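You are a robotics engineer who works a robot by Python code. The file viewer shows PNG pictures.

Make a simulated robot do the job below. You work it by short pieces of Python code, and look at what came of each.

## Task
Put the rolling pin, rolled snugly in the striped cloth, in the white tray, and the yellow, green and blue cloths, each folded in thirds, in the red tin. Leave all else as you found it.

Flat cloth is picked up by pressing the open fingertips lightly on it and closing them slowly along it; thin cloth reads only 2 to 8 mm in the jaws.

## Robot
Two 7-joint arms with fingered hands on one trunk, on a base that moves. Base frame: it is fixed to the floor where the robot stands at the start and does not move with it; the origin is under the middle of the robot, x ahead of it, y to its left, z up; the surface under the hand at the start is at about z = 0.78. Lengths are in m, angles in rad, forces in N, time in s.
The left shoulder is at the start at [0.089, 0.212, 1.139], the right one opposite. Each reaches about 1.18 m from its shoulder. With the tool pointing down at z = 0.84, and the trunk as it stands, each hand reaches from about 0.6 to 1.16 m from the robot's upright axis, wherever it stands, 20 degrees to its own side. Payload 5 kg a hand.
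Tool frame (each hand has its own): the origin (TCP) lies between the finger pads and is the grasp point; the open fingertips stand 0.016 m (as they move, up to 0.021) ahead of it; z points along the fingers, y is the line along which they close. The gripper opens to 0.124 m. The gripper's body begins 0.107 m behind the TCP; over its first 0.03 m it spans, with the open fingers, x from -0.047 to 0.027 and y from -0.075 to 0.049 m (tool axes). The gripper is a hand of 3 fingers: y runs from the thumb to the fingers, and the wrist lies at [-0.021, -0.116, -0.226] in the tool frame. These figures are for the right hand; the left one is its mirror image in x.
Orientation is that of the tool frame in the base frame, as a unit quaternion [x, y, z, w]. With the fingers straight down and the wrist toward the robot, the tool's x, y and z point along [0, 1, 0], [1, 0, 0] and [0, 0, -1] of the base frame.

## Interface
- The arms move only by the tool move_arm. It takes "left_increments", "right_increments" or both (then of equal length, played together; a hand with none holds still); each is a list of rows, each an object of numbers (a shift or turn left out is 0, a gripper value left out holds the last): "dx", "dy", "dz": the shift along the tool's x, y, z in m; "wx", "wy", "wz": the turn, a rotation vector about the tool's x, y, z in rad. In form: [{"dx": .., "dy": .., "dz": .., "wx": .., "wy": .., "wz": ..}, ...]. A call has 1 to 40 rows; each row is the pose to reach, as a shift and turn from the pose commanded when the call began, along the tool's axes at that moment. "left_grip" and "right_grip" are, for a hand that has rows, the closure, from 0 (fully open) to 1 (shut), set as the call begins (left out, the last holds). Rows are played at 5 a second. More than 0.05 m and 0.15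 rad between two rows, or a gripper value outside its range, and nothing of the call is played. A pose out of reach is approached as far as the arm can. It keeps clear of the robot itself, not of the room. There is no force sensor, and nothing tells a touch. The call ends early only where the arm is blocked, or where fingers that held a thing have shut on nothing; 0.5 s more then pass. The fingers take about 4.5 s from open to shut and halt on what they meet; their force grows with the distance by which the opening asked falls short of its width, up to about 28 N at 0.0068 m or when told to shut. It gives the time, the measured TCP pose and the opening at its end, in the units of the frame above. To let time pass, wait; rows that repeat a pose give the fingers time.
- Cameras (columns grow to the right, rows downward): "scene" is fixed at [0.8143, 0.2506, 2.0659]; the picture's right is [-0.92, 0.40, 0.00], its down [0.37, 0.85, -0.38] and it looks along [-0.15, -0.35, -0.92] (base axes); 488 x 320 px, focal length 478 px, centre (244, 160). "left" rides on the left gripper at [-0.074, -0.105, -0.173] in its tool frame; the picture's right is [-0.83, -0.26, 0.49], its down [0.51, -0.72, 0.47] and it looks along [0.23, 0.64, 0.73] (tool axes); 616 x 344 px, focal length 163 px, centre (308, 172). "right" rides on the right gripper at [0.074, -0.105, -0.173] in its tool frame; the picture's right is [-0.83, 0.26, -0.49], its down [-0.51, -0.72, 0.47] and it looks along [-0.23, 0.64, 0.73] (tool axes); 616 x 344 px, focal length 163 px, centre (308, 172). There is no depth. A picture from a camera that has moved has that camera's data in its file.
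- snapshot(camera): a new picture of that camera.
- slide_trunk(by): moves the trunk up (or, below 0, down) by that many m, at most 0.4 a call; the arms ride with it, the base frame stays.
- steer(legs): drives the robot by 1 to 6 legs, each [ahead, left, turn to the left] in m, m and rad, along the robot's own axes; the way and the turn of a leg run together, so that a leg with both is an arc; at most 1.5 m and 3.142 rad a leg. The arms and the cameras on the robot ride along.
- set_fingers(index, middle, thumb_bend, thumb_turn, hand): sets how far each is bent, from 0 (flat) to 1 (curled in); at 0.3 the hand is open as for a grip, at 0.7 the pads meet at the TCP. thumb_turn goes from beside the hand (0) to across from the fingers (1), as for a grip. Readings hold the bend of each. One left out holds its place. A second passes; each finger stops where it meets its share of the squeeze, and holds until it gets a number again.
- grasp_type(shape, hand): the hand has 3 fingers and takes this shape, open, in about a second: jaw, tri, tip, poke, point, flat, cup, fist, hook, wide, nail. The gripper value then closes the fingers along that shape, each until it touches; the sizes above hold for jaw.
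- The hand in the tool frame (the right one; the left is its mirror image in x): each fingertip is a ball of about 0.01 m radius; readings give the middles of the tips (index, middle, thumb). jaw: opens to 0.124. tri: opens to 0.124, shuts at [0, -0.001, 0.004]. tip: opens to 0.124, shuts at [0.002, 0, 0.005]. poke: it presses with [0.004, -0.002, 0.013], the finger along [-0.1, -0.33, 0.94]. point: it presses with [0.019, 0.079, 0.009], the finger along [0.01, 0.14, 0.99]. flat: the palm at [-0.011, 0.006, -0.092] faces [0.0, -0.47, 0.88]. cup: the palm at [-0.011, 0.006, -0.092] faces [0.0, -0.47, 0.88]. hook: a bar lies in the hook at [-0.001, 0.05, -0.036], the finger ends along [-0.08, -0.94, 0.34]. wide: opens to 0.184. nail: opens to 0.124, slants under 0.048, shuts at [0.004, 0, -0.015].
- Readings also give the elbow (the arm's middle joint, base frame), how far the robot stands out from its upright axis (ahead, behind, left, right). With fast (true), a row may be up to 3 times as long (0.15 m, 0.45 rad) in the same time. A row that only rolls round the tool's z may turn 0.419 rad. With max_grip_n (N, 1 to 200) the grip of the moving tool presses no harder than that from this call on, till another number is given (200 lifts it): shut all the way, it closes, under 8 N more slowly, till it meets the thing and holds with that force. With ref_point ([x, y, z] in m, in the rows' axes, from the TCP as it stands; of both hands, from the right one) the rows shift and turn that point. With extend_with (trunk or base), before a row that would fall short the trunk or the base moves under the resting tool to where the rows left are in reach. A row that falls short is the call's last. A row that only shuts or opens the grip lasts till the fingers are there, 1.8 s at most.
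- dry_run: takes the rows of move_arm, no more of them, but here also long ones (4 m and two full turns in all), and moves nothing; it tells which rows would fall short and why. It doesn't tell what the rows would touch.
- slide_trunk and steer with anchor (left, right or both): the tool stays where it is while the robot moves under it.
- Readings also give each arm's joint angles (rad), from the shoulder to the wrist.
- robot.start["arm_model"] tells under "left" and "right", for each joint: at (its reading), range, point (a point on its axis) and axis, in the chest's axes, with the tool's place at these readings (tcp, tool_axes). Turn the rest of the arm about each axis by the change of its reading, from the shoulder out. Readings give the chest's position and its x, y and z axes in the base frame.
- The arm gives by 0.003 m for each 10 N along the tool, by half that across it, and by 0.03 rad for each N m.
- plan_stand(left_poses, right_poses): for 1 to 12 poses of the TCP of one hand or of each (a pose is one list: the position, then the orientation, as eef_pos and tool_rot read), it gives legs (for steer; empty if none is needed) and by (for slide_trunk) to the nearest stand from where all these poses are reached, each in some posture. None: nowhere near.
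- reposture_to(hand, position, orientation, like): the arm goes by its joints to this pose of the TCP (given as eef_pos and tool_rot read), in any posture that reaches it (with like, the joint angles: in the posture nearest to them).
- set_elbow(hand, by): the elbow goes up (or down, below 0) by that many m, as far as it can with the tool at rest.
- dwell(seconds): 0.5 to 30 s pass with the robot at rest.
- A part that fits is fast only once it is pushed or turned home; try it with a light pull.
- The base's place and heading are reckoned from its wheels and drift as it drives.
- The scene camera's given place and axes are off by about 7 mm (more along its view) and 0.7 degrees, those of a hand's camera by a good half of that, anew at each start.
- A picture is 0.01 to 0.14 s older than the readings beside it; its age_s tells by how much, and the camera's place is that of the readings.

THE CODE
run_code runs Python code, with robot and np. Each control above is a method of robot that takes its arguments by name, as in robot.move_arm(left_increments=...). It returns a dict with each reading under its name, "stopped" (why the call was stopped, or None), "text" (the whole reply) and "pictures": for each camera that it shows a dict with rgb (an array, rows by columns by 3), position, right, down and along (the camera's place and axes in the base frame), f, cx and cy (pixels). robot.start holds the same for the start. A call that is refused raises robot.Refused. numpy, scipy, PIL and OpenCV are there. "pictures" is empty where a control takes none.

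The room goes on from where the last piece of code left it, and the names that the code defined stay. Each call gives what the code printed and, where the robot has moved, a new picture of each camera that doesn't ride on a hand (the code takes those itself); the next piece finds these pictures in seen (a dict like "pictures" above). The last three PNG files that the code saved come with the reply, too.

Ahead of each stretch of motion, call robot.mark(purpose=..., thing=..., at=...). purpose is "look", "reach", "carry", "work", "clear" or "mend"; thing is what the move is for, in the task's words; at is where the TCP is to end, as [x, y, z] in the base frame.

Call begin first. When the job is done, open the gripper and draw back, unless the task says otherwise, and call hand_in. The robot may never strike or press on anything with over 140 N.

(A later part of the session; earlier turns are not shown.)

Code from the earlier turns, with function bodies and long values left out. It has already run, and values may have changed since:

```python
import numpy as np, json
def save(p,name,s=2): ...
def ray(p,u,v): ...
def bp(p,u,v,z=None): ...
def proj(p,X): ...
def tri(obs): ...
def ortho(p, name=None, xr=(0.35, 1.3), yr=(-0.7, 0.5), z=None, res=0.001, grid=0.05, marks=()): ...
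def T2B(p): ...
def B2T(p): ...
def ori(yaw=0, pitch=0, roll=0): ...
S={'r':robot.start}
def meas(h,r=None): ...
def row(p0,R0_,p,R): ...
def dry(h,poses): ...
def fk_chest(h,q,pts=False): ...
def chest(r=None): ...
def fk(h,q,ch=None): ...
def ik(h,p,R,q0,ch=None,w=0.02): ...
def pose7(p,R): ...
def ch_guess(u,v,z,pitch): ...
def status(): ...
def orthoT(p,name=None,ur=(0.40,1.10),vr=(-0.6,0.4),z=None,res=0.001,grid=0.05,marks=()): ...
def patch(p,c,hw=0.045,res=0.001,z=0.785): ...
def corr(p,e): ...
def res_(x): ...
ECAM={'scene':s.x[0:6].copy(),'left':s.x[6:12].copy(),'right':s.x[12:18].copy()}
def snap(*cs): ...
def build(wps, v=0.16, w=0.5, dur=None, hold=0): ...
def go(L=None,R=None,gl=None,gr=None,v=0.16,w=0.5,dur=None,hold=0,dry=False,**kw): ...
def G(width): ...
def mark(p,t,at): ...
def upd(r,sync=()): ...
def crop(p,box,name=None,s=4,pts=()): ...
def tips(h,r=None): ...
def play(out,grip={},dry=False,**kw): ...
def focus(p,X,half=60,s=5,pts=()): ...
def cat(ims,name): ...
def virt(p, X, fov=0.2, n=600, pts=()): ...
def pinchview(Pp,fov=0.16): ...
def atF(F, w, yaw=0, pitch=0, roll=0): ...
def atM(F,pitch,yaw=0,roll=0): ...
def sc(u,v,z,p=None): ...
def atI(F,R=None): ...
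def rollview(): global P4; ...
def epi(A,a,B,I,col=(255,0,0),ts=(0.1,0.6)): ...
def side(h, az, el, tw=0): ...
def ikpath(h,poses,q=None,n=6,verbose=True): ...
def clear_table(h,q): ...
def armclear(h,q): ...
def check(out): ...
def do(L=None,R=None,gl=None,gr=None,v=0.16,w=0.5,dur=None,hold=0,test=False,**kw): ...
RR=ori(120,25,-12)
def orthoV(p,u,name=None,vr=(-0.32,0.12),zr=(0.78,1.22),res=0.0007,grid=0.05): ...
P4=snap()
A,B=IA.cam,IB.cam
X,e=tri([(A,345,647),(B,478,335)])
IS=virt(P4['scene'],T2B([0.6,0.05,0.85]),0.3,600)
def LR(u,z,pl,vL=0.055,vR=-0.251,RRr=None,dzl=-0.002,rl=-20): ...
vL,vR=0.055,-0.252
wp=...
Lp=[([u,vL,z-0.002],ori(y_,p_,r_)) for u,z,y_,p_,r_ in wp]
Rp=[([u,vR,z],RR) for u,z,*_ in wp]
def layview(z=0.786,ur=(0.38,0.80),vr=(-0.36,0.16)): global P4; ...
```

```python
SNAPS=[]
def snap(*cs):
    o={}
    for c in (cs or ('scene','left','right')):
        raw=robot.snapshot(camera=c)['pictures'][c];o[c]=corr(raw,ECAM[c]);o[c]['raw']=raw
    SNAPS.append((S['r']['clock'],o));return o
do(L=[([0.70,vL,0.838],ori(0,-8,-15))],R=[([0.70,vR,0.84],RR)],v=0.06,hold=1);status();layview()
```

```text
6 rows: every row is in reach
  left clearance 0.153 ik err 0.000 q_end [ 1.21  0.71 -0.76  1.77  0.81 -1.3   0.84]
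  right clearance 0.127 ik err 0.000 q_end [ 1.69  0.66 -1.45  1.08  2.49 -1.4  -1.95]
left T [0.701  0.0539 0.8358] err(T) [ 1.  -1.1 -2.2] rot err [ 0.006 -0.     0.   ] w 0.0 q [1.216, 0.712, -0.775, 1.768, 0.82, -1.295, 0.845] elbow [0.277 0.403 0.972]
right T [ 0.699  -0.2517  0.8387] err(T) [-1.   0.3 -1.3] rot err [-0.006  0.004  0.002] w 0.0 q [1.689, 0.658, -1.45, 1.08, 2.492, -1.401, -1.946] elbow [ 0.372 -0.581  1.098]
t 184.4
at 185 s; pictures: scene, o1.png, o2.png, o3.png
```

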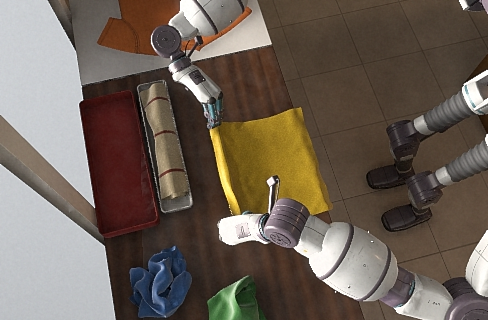

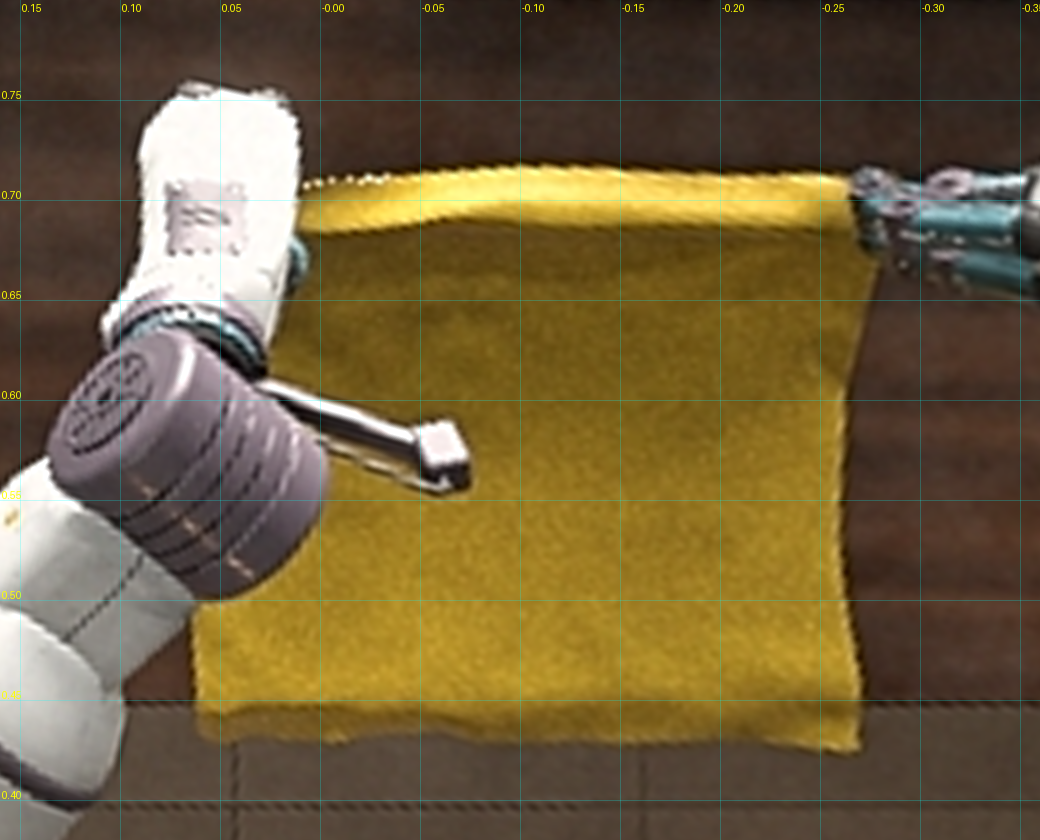

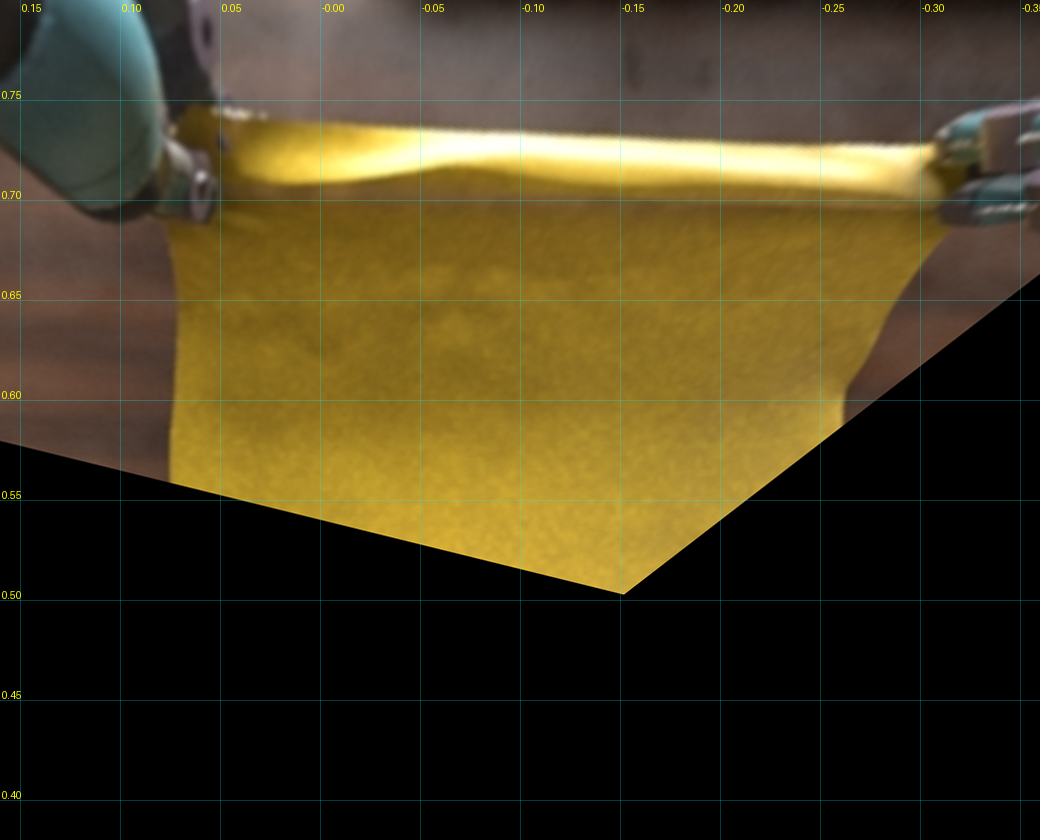

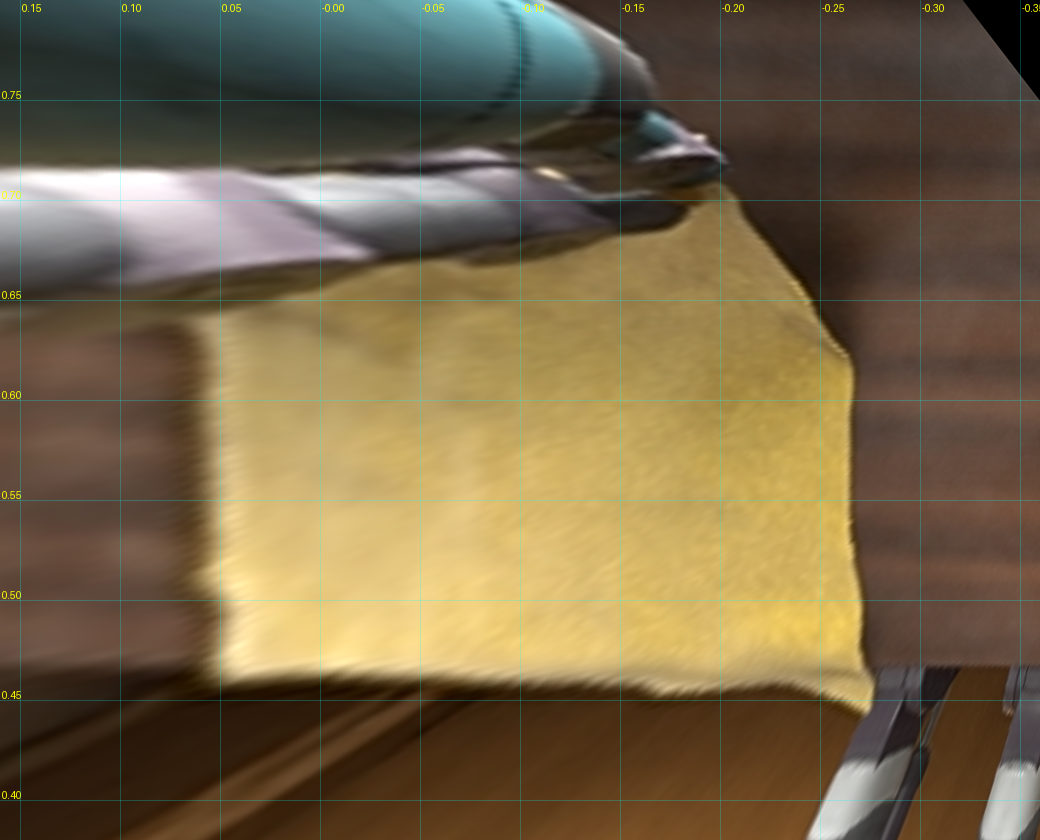

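```python
mark('work','yellow cloth',[0.568,vR,0.815])
wp=[(0.672,0.858,0),(0.612,0.853,14),(0.568,0.815,24)]
Lp=[([u,vL+0.001,z],ori(0,p_,-12)) for u,z,p_ in wp];Rp=[([u,vR,z+0.001],RR) for u,z,_ in wp]
do(L=Lp,R=Rp,v=0.07,w=0.4,hold=1);status();layview()
```

```text
12 rows: every row is in reach
  left clearance 0.129 ik err 0.000 q_end [ 0.7   0.9  -0.7   2.26 -0.03 -0.97  1.21]
  right clearance 0.103 ik err 0.000 q_end [ 1.6   0.9  -1.47  1.54  2.46 -1.17 -1.89]
left T [0.5686 0.055  0.8135] err(T) [ 0.6 -1.  -1.5] rot err [ 0.005 -0.005 -0.006] w 0.0 q [0.716, 0.909, -0.728, 2.251, -0.03, -0.965, 1.237] elbow [0.104 0.472 0.938]
right T [ 0.5673 -0.2514  0.8151] err(T) [-0.7  0.6 -0.9] rot err [-0.006  0.002 -0.001] w 0.0 q [1.592, 0.901, -1.468, 1.538, 2.459, -1.178, -1.888] elbow [ 0.288 -0.668  1.094]
t 187.5
at 188 s; pictures: scene, o1.png, o2.png, o3.png
```

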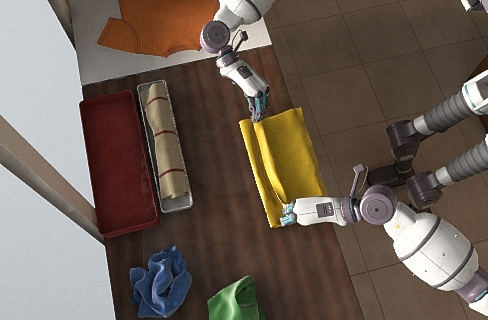

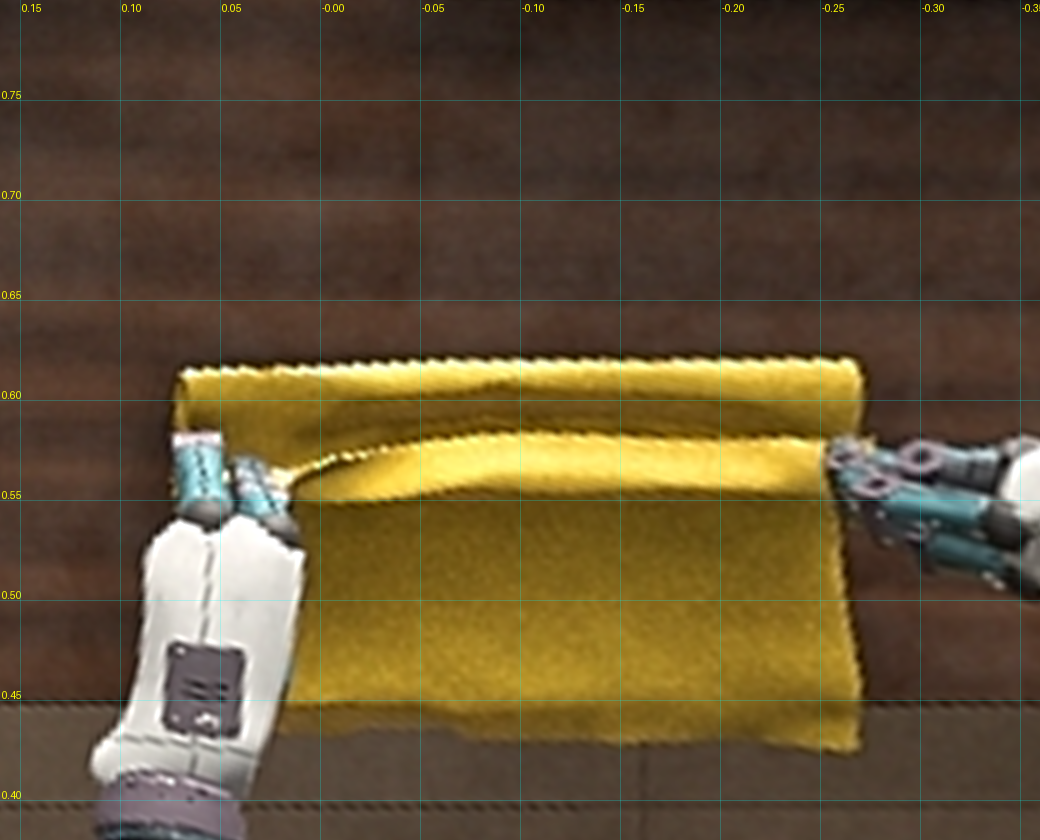

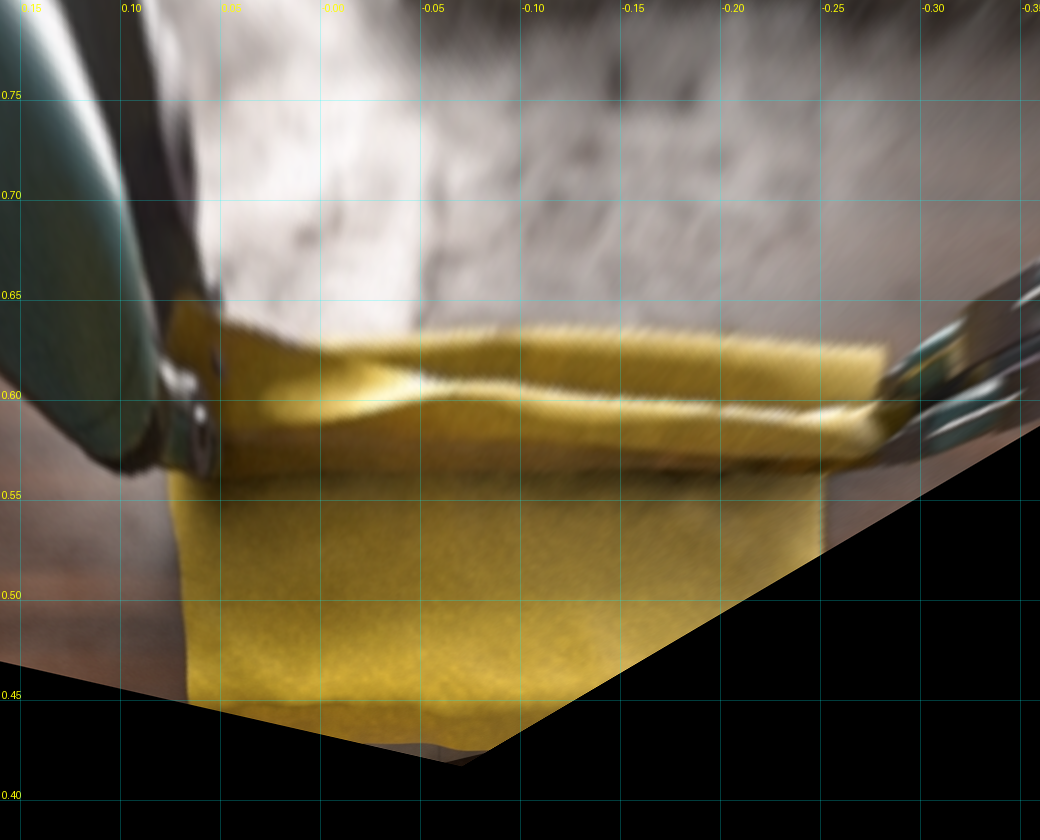

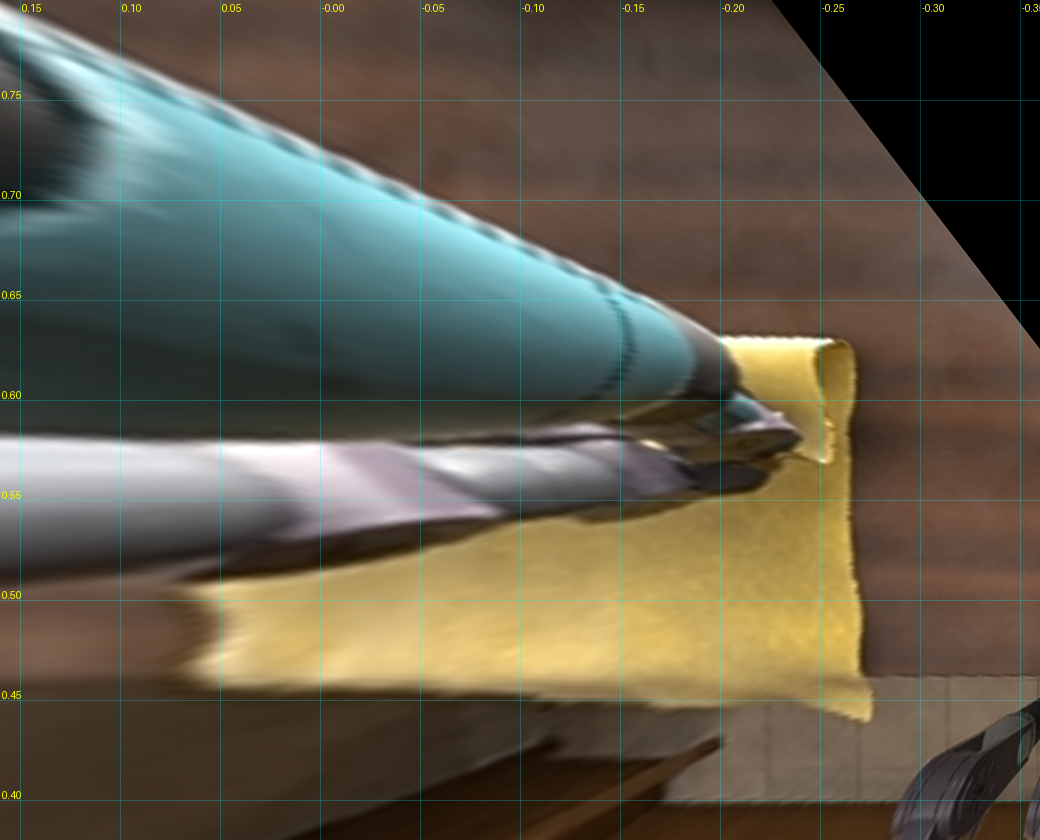

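```python
mark('mend','yellow cloth',[0.572,vR,0.814])
wp=[(0.61,0.868,12),(0.665,0.86,0),(0.708,0.818,-6)]
Lp=[([u,vL+0.001,z],ori(0,p_,-12)) for u,z,p_ in wp];Rp=[([u,vR,z+0.001],RR) for u,z,_ in wp]
do(L=Lp,R=Rp,v=0.09,w=0.45)
P4=snap();orthoT(P4['right'],'o3.png',ur=(0.38,0.80),vr=(-0.36,0.16),z=0.786,res=0.0007)
wp=[(0.675,0.828,2),(0.62,0.828,14),(0.574,0.814,24)]
Lp=[([u,vL+0.001,z],ori(0,p_,-12)) for u,z,p_ in wp];Rp=[([u,vR,z+0.001],RR) for u,z,_ in wp]
do(L=Lp,R=Rp,v=0.07,w=0.4,hold=1);status();layview()
```

```text
11 rows: every row is in reach
  left clearance 0.139 ik err 0.000 q_end [ 1.2   0.7  -0.79  1.76  0.74 -1.28  0.83]
  right clearance 0.106 ik err 0.000 q_end [ 1.67  0.63 -1.45  1.02  2.48 -1.41 -1.98]
11 rows: every row is in reach
  left clearance 0.126 ik err 0.000 q_end [ 0.71  0.89 -0.7   2.24 -0.02 -0.96  1.2 ]
  right clearance 0.102 ik err 0.000 q_end [ 1.6   0.89 -1.47  1.52  2.46 -1.18 -1.89]
left T [0.5758 0.055  0.8121] err(T) [ 1.8 -1.  -1.9] rot err [ 0.005 -0.004 -0.003] w 0.0 q [0.723, 0.897, -0.721, 2.236, -0.017, -0.958, 1.218] elbow [0.106 0.468 0.934]
right T [ 0.5741 -0.2513  0.8143] err(T) [ 0.1  0.7 -0.7] rot err [-0.004  0.003 -0.001] w 0.0 q [1.606, 0.89, -1.484, 1.518, 2.47, -1.182, -1.899] elbow [ 0.294 -0.664  1.096]
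t 193.3
at 193 s; pictures: scene, o1.png, o2.png, o3.png
```

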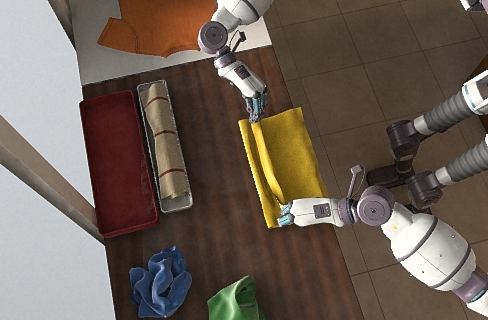

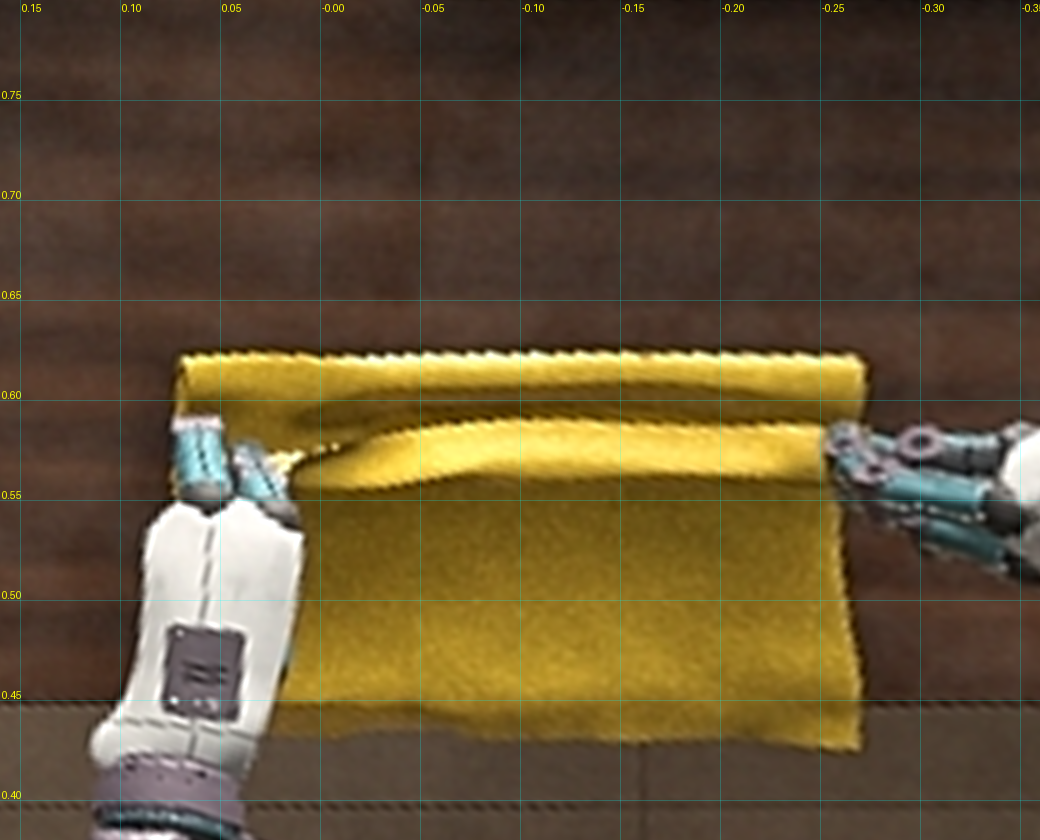

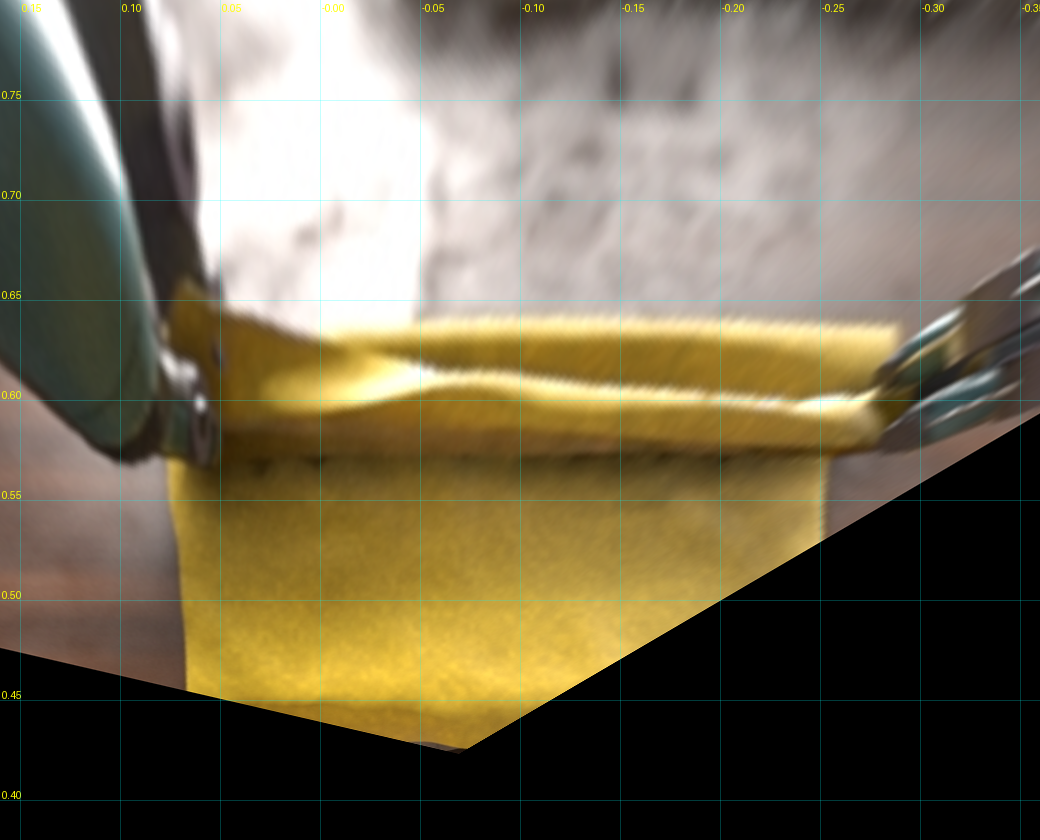

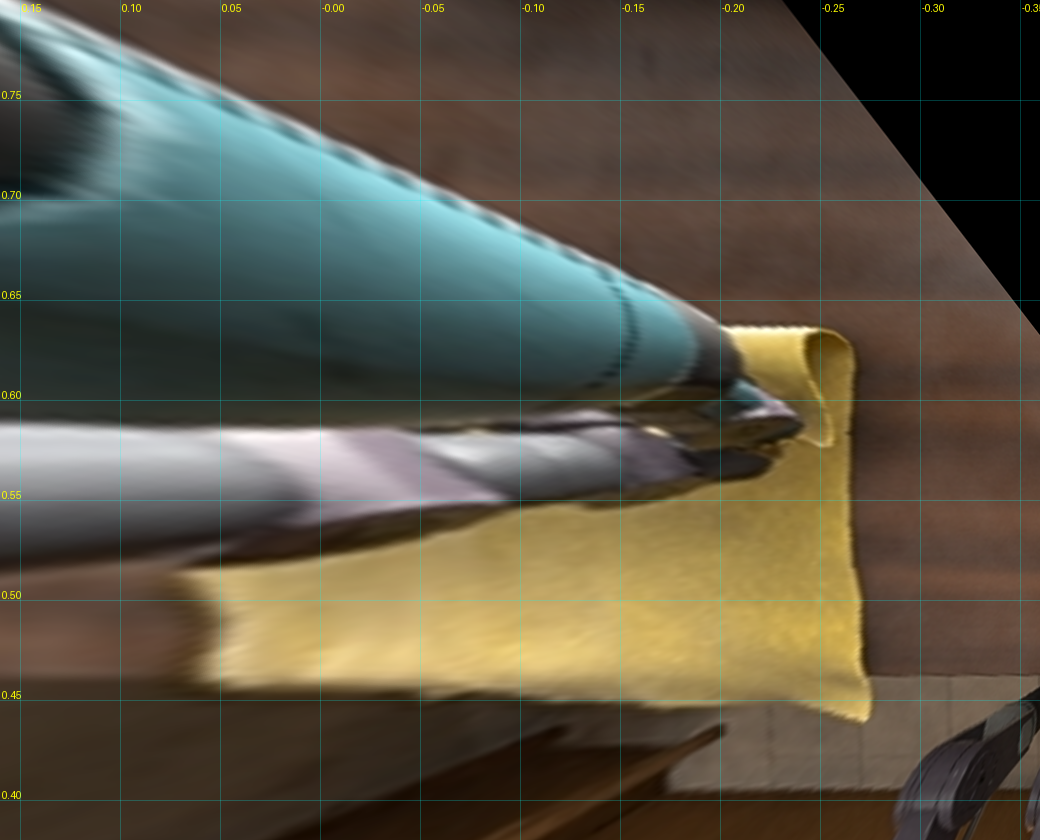

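```python
wp=[(0.582,0.826,24),(0.598,0.824,24),(0.596,0.814,24)]
Lp=[([u,vL+0.001,z],ori(0,p_,-12)) for u,z,p_ in wp];Rp=[([u,vR,z+0.001],RR) for u,z,_ in wp]
do(L=Lp,R=Rp,v=0.04,w=0.4,hold=1);status();layview(ur=(0.40,0.70))
```

```text
7 rows: every row is in reach
  left clearance 0.119 ik err 0.000 q_end [ 0.76  0.88 -0.73  2.2   0.01 -0.95  1.2 ]
  right clearance 0.102 ik err 0.000 q_end [ 1.62  0.86 -1.48  1.45  2.47 -1.21 -1.91]
left T [0.5973 0.0549 0.8122] err(T) [ 1.3 -1.1 -1.8] rot err [ 0.005 -0.004 -0.003] w 0.0 q [0.756, 0.873, -0.719, 2.19, 0.014, -0.946, 1.189] elbow [0.119 0.461 0.93 ]
right T [ 0.5962 -0.2518  0.8146] err(T) [ 0.2  0.2 -0.4] rot err [-0.006  0.002 -0.001] w 0.0 q [1.614, 0.852, -1.477, 1.447, 2.475, -1.216, -1.909] elbow [ 0.307 -0.652  1.094]
t 195.2
at 195 s; pictures: scene, o1.png, o2.png, o3.png
```

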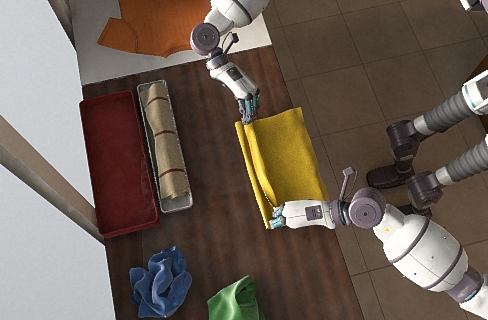

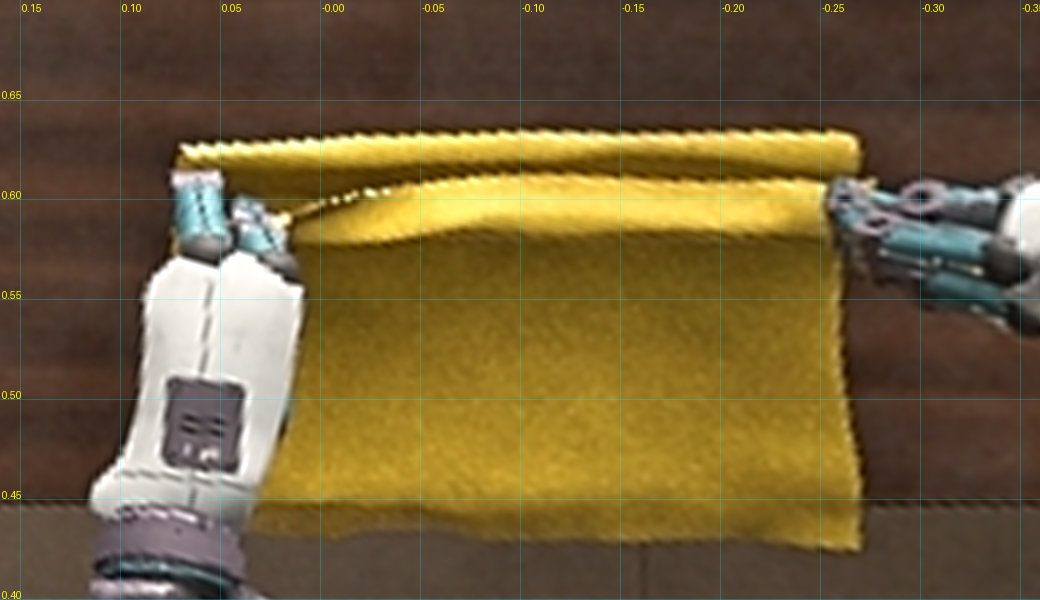

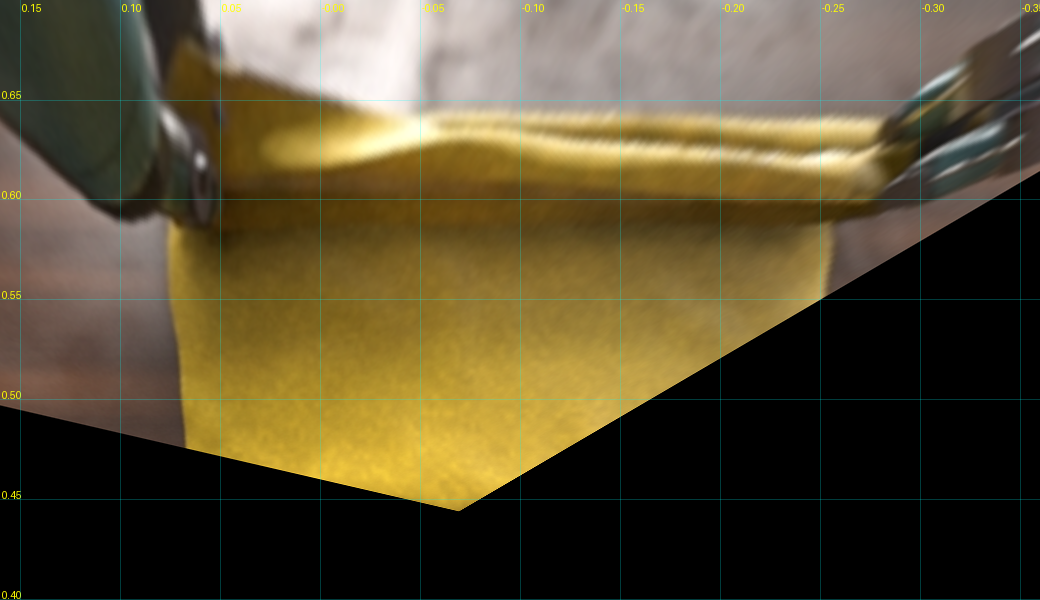

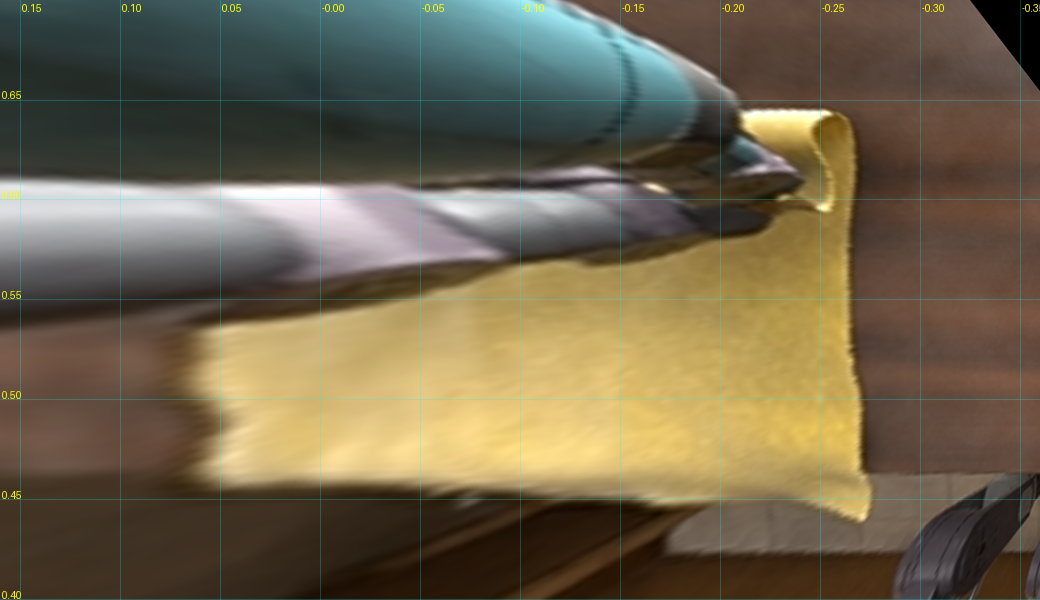

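```python
mark('clear','yellow cloth',[0.56,-0.29,0.87])
go(L=[([0.592,vL+0.002,0.818],ori(0,24,-12))],R=[([0.592,vR-0.002,0.819],RR)],gl=G(0.035),gr=G(0.035),dur=[1.3])
Lp=[([0.578,0.10,0.826],ori(0,22,-10)),([0.545,0.105,0.875],ori(0,10,0))]
Rp=[([0.582,-0.275,0.85],RR),([0.555,-0.29,0.885],ori(90,12,-5))]
do(L=Lp,R=Rp,v=0.08,hold=1);status();layview(ur=(0.40,0.70))
```

```text
10 rows: every row is in reach
  left clearance 0.128 ik err 0.000 q_end [ 0.95  0.98 -0.74  2.35  0.35 -1.39  1.05]
  right clearance 0.114 ik err 0.000 q_end [ 1.8   1.12 -1.59  1.9   2.13 -0.8  -1.18]
left T [0.5461 0.1047 0.8736] err(T) [ 1.1 -0.3 -1.4] rot err [0.004 0.001 0.003] w 0.0347 q [0.946, 0.974, -0.738, 2.347, 0.356, -1.389, 1.047] elbow [0.158 0.492 0.99 ]
right T [ 0.5546 -0.2901  0.8844] err(T) [-0.4 -0.1 -0.6] rot err [-0.004  0.002  0.003] w 0.0345 q [1.813, 1.124, -1.609, 1.895, 2.147, -0.792, -1.192] elbow [ 0.227 -0.731  1.178]
t 200.3
at 200 s; pictures: scene, o1.png, o2.png, o3.png
```

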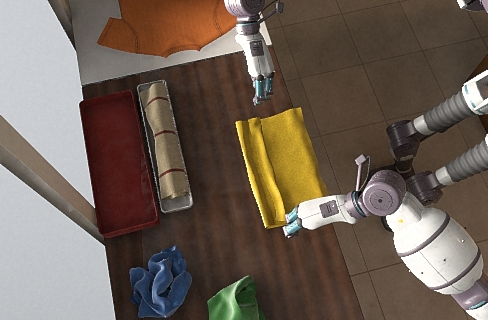

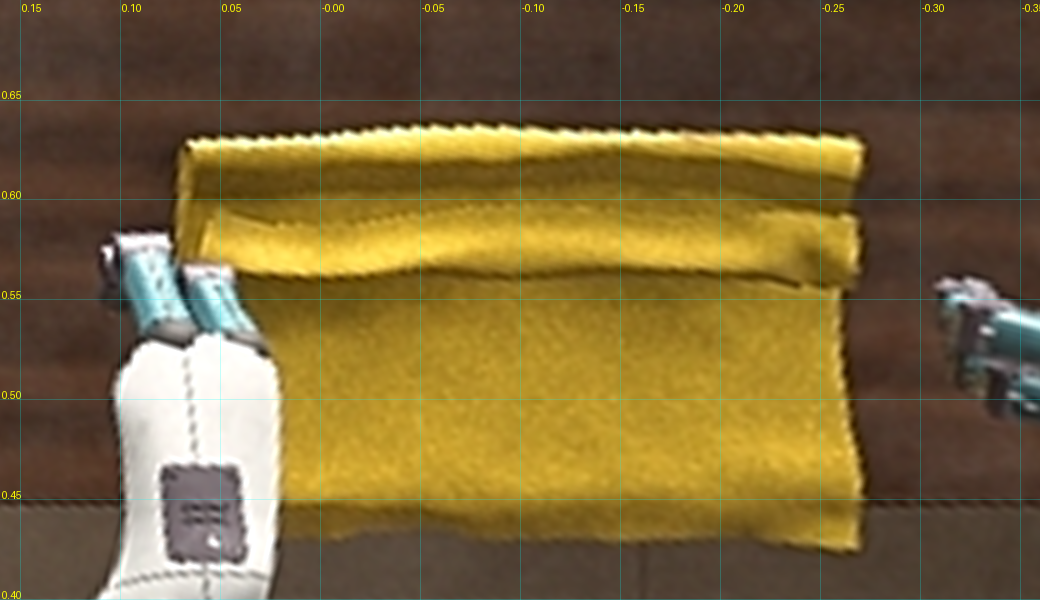

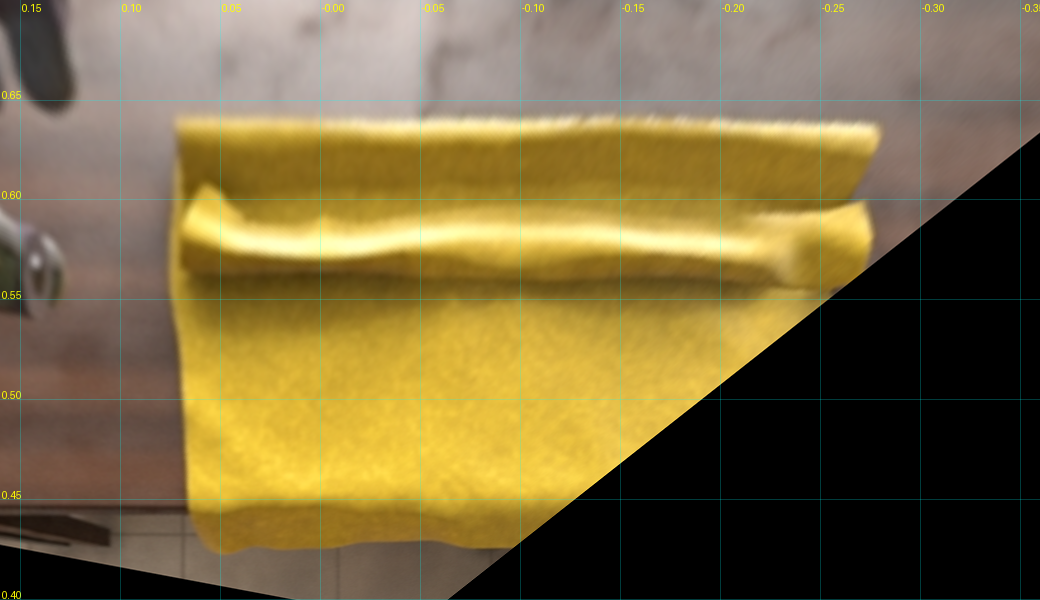

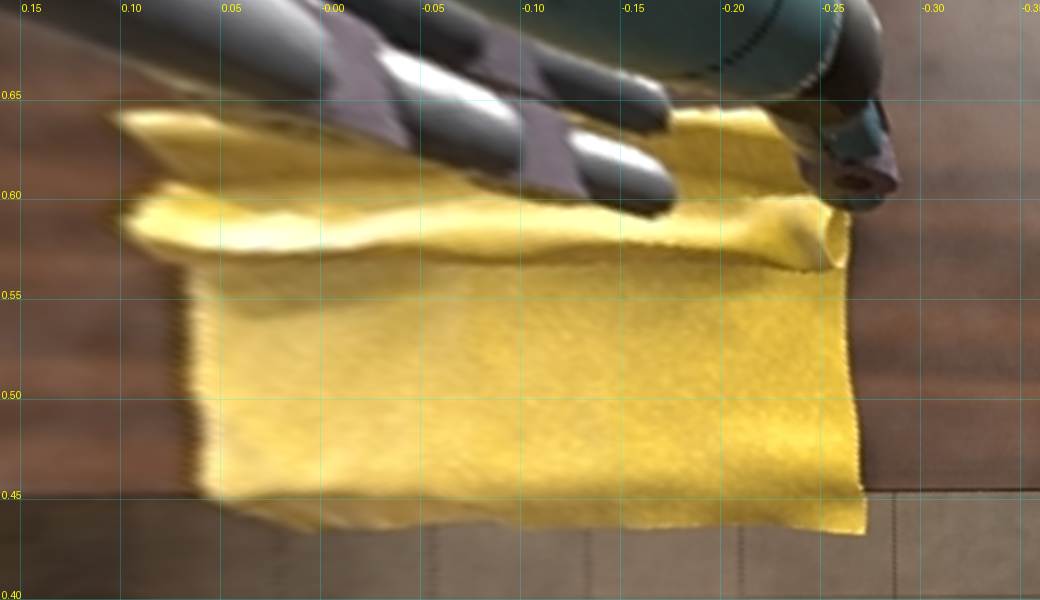

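```python
cat([virt(P4['right'],T2B([0.58,-0.25,0.79]),0.14,700),virt(P4['left'],T2B([0.58,0.04,0.79]),0.14,700)],'c1.png')
cat([virt(P4['right'],T2B([0.58,0.0,0.79]),0.16,700),virt(P4['left'],T2B([0.58,-0.2,0.79]),0.18,700)],'c2.png')
```

```text
at 200 s; pictures: c1.png, c2.png
```

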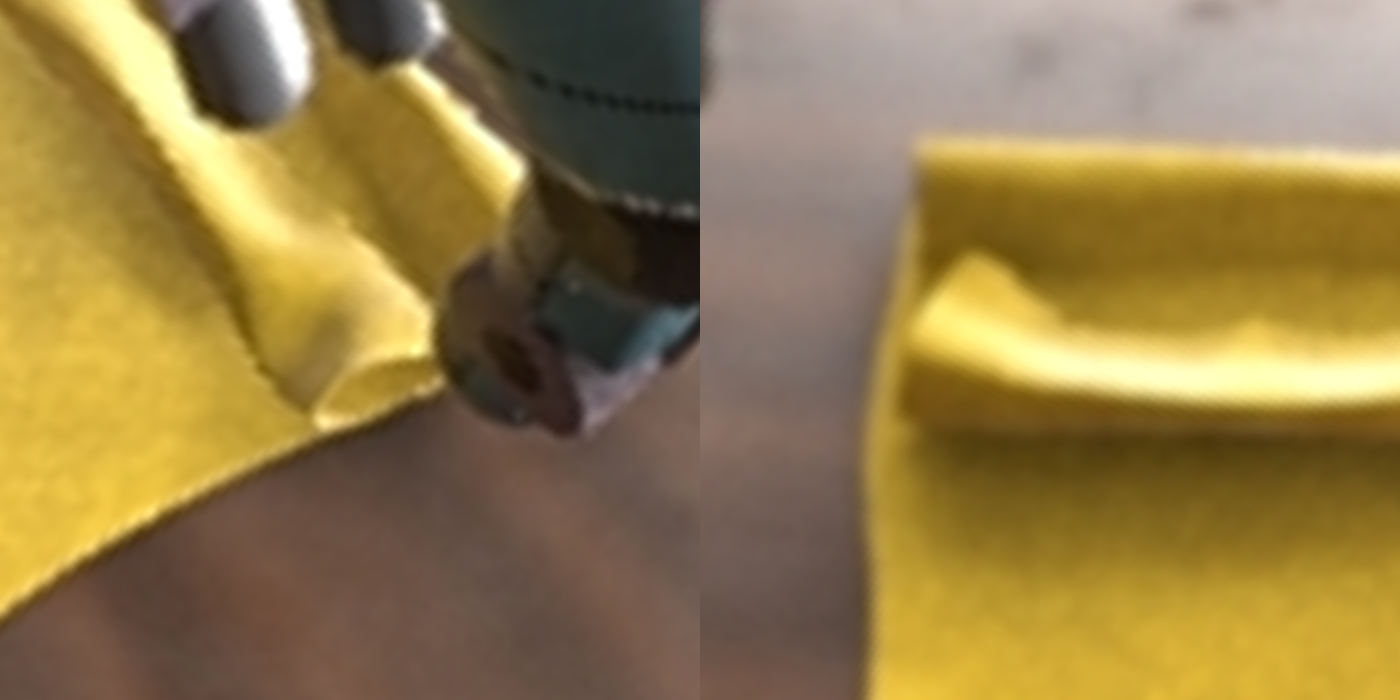

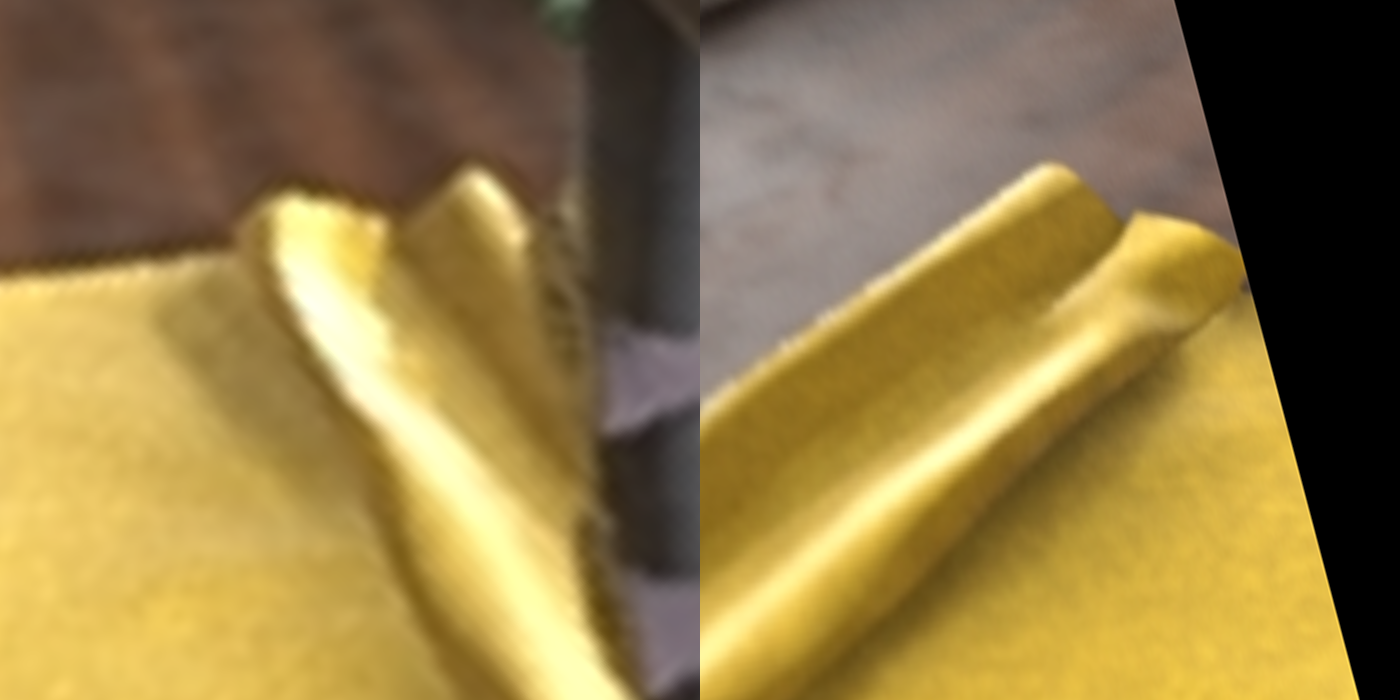

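```python
mark('work','yellow cloth',[0.49,-0.20,0.805])
w=0.05
Lp=[atF([0.60,0.02,0.845],w,-8,-6),atF([0.608,0.005,0.815],w,-10,-8),atF([0.605,0.005,0.7995],w,-10,-8)]
Rp=[atF([0.60,-0.225,0.85],w,25,-4),atF([0.609,-0.205,0.818],w,10,-8),atF([0.606,-0.205,0.802],w,10,-8)]
do(L=Lp,R=Rp,gl=G(w),gr=G(w),v=[0.1,0.07,0.04],w=0.65);status()
Lp=[atF([0.565,0.005,0.799],w,-10,-8),atF([0.525,0.008,0.798],w,-8,-6),atF([0.505,0.012,0.806],w,-5,-2)]
Rp=[atF([0.565,-0.205,0.8015],w,10,-8),atF([0.525,-0.208,0.8005],w,8,-6),atF([0.505,-0.212,0.809],w,5,-2)]
do(L=Lp,R=Rp,v=0.06,hold=1);status();layview(ur=(0.40,0.70))
```

```text
15 rows: every row is in reach
  left clearance 0.140 ik err 0.000 q_end [ 1.12  0.72 -0.87  2.08  0.6  -1.51  0.82]
  right clearance 0.189 ik err 0.000 q_end [ 1.73  0.84 -1.62  2.07  0.77 -1.21  1.2 ]
left T [0.5719 0.0109 0.8074] err(T) [ 0.9 -0.1 -1.5] rot err [ 0.005  0.    -0.004] w 0.0474 q [1.121, 0.71, -0.869, 2.073, 0.597, -1.517, 0.819] elbow [0.249 0.4   0.943]
right T [ 0.5712 -0.2109  0.8112] err(T) [-0.8  0.1 -0.2] rot err [0.002 0.005 0.001] w 0.0473 q [1.847, 0.834, -1.752, 2.07, 0.796, -1.15, 1.258] elbow [ 0.334 -0.647  1.158]
t 203.7
10 rows: every row is in reach
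  left clearance 0.141 ik err 0.000 q_end [ 0.95  0.81 -0.88  2.37  0.38 -1.57  1.04]
  right clearance 0.189 ik err 0.000 q_end [ 1.76  0.92 -1.78  2.36  0.51 -1.33  1.54]
left T [0.4709 0.0152 0.8101] err(T) [ 1.1  0.1 -1.6] rot err [ 0.006 -0.003  0.002] w 0.0474 q [0.953, 0.81, -0.885, 2.358, 0.384, -1.562, 1.033] elbow [0.184 0.436 0.934]
right T [ 0.4694 -0.2153  0.8147] err(T) [-0.4 -0.2 -0. ] rot err [0.002 0.002 0.002] w 0.0473 q [1.765, 0.918, -1.787, 2.36, 0.508, -1.33, 1.541] elbow [ 0.298 -0.674  1.138]
t 206.3
at 206 s; pictures: scene, o1.png, o2.png, o3.png
```

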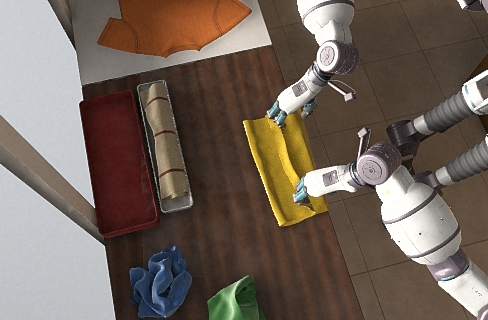

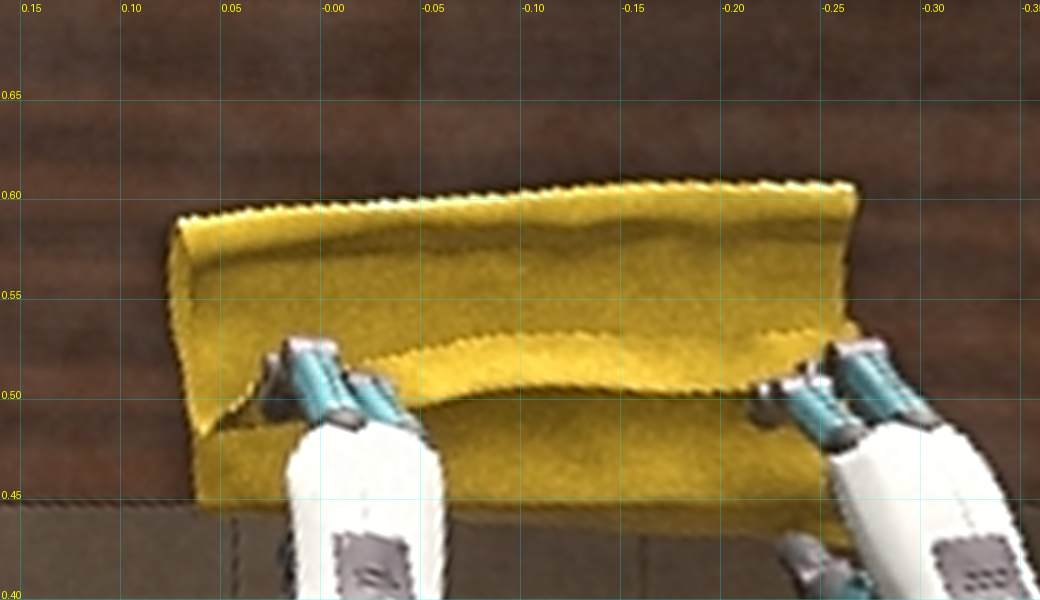

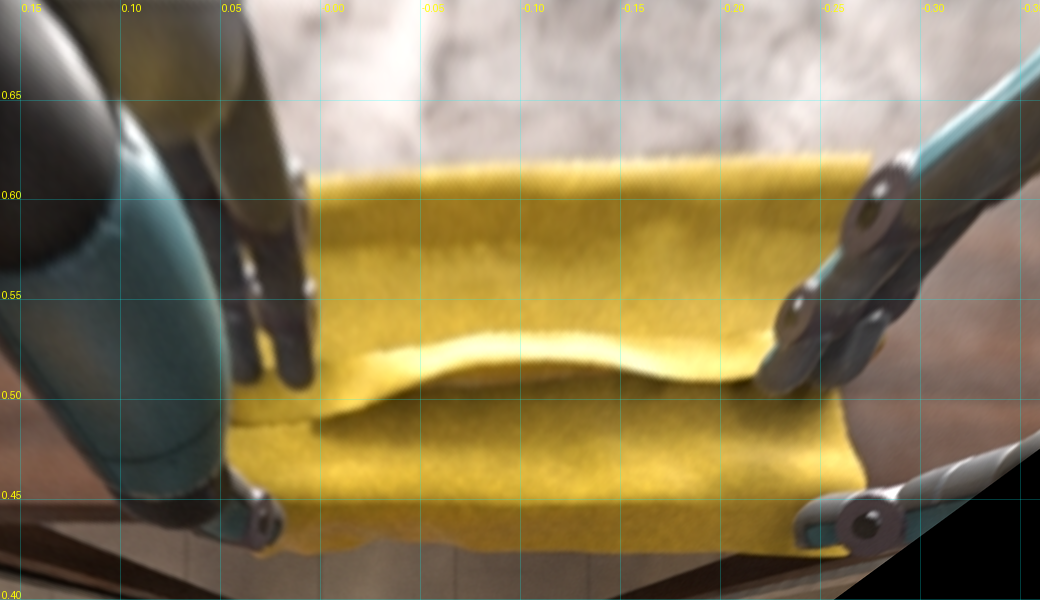

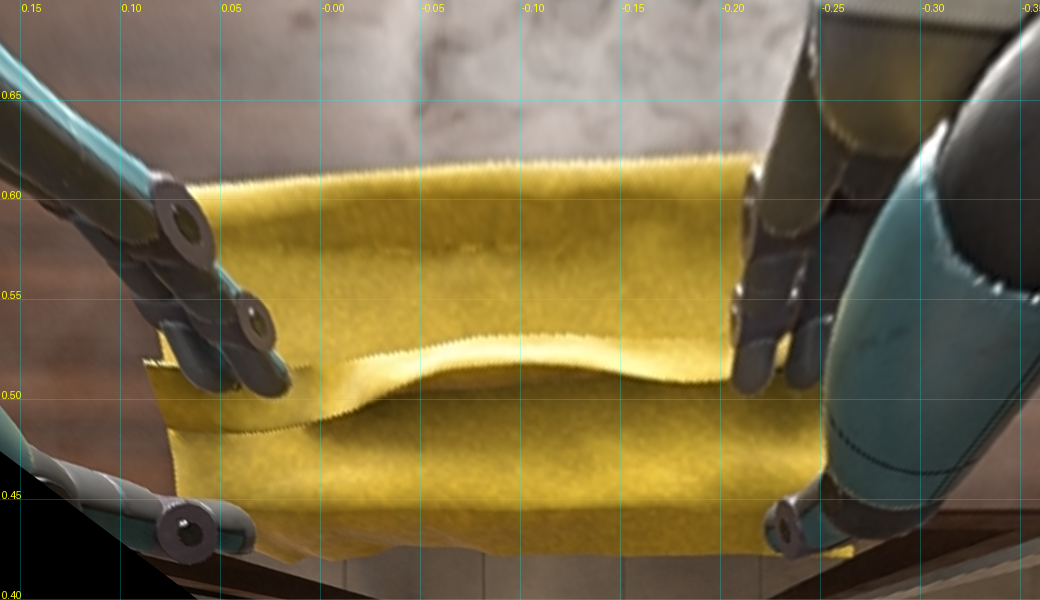

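```python
status()
import inspect
layview(0.79,(0.38,0.80),(-0.35,0.15))
```

```text
left T [0.4709 0.0152 0.8101] err(T) [ 1.1  0.1 -1.6] rot err [ 0.006 -0.003  0.002] w 0.0474 q [0.953, 0.81, -0.885, 2.358, 0.384, -1.562, 1.033] elbow [0.184 0.436 0.934]
right T [ 0.4694 -0.2153  0.8147] err(T) [-0.4 -0.2 -0. ] rot err [0.002 0.002 0.002] w 0.0473 q [1.765, 0.918, -1.787, 2.36, 0.508, -1.33, 1.541] elbow [ 0.298 -0.674  1.138]
t 206.3
at 206 s; pictures: o1.png, o2.png, o3.png
```

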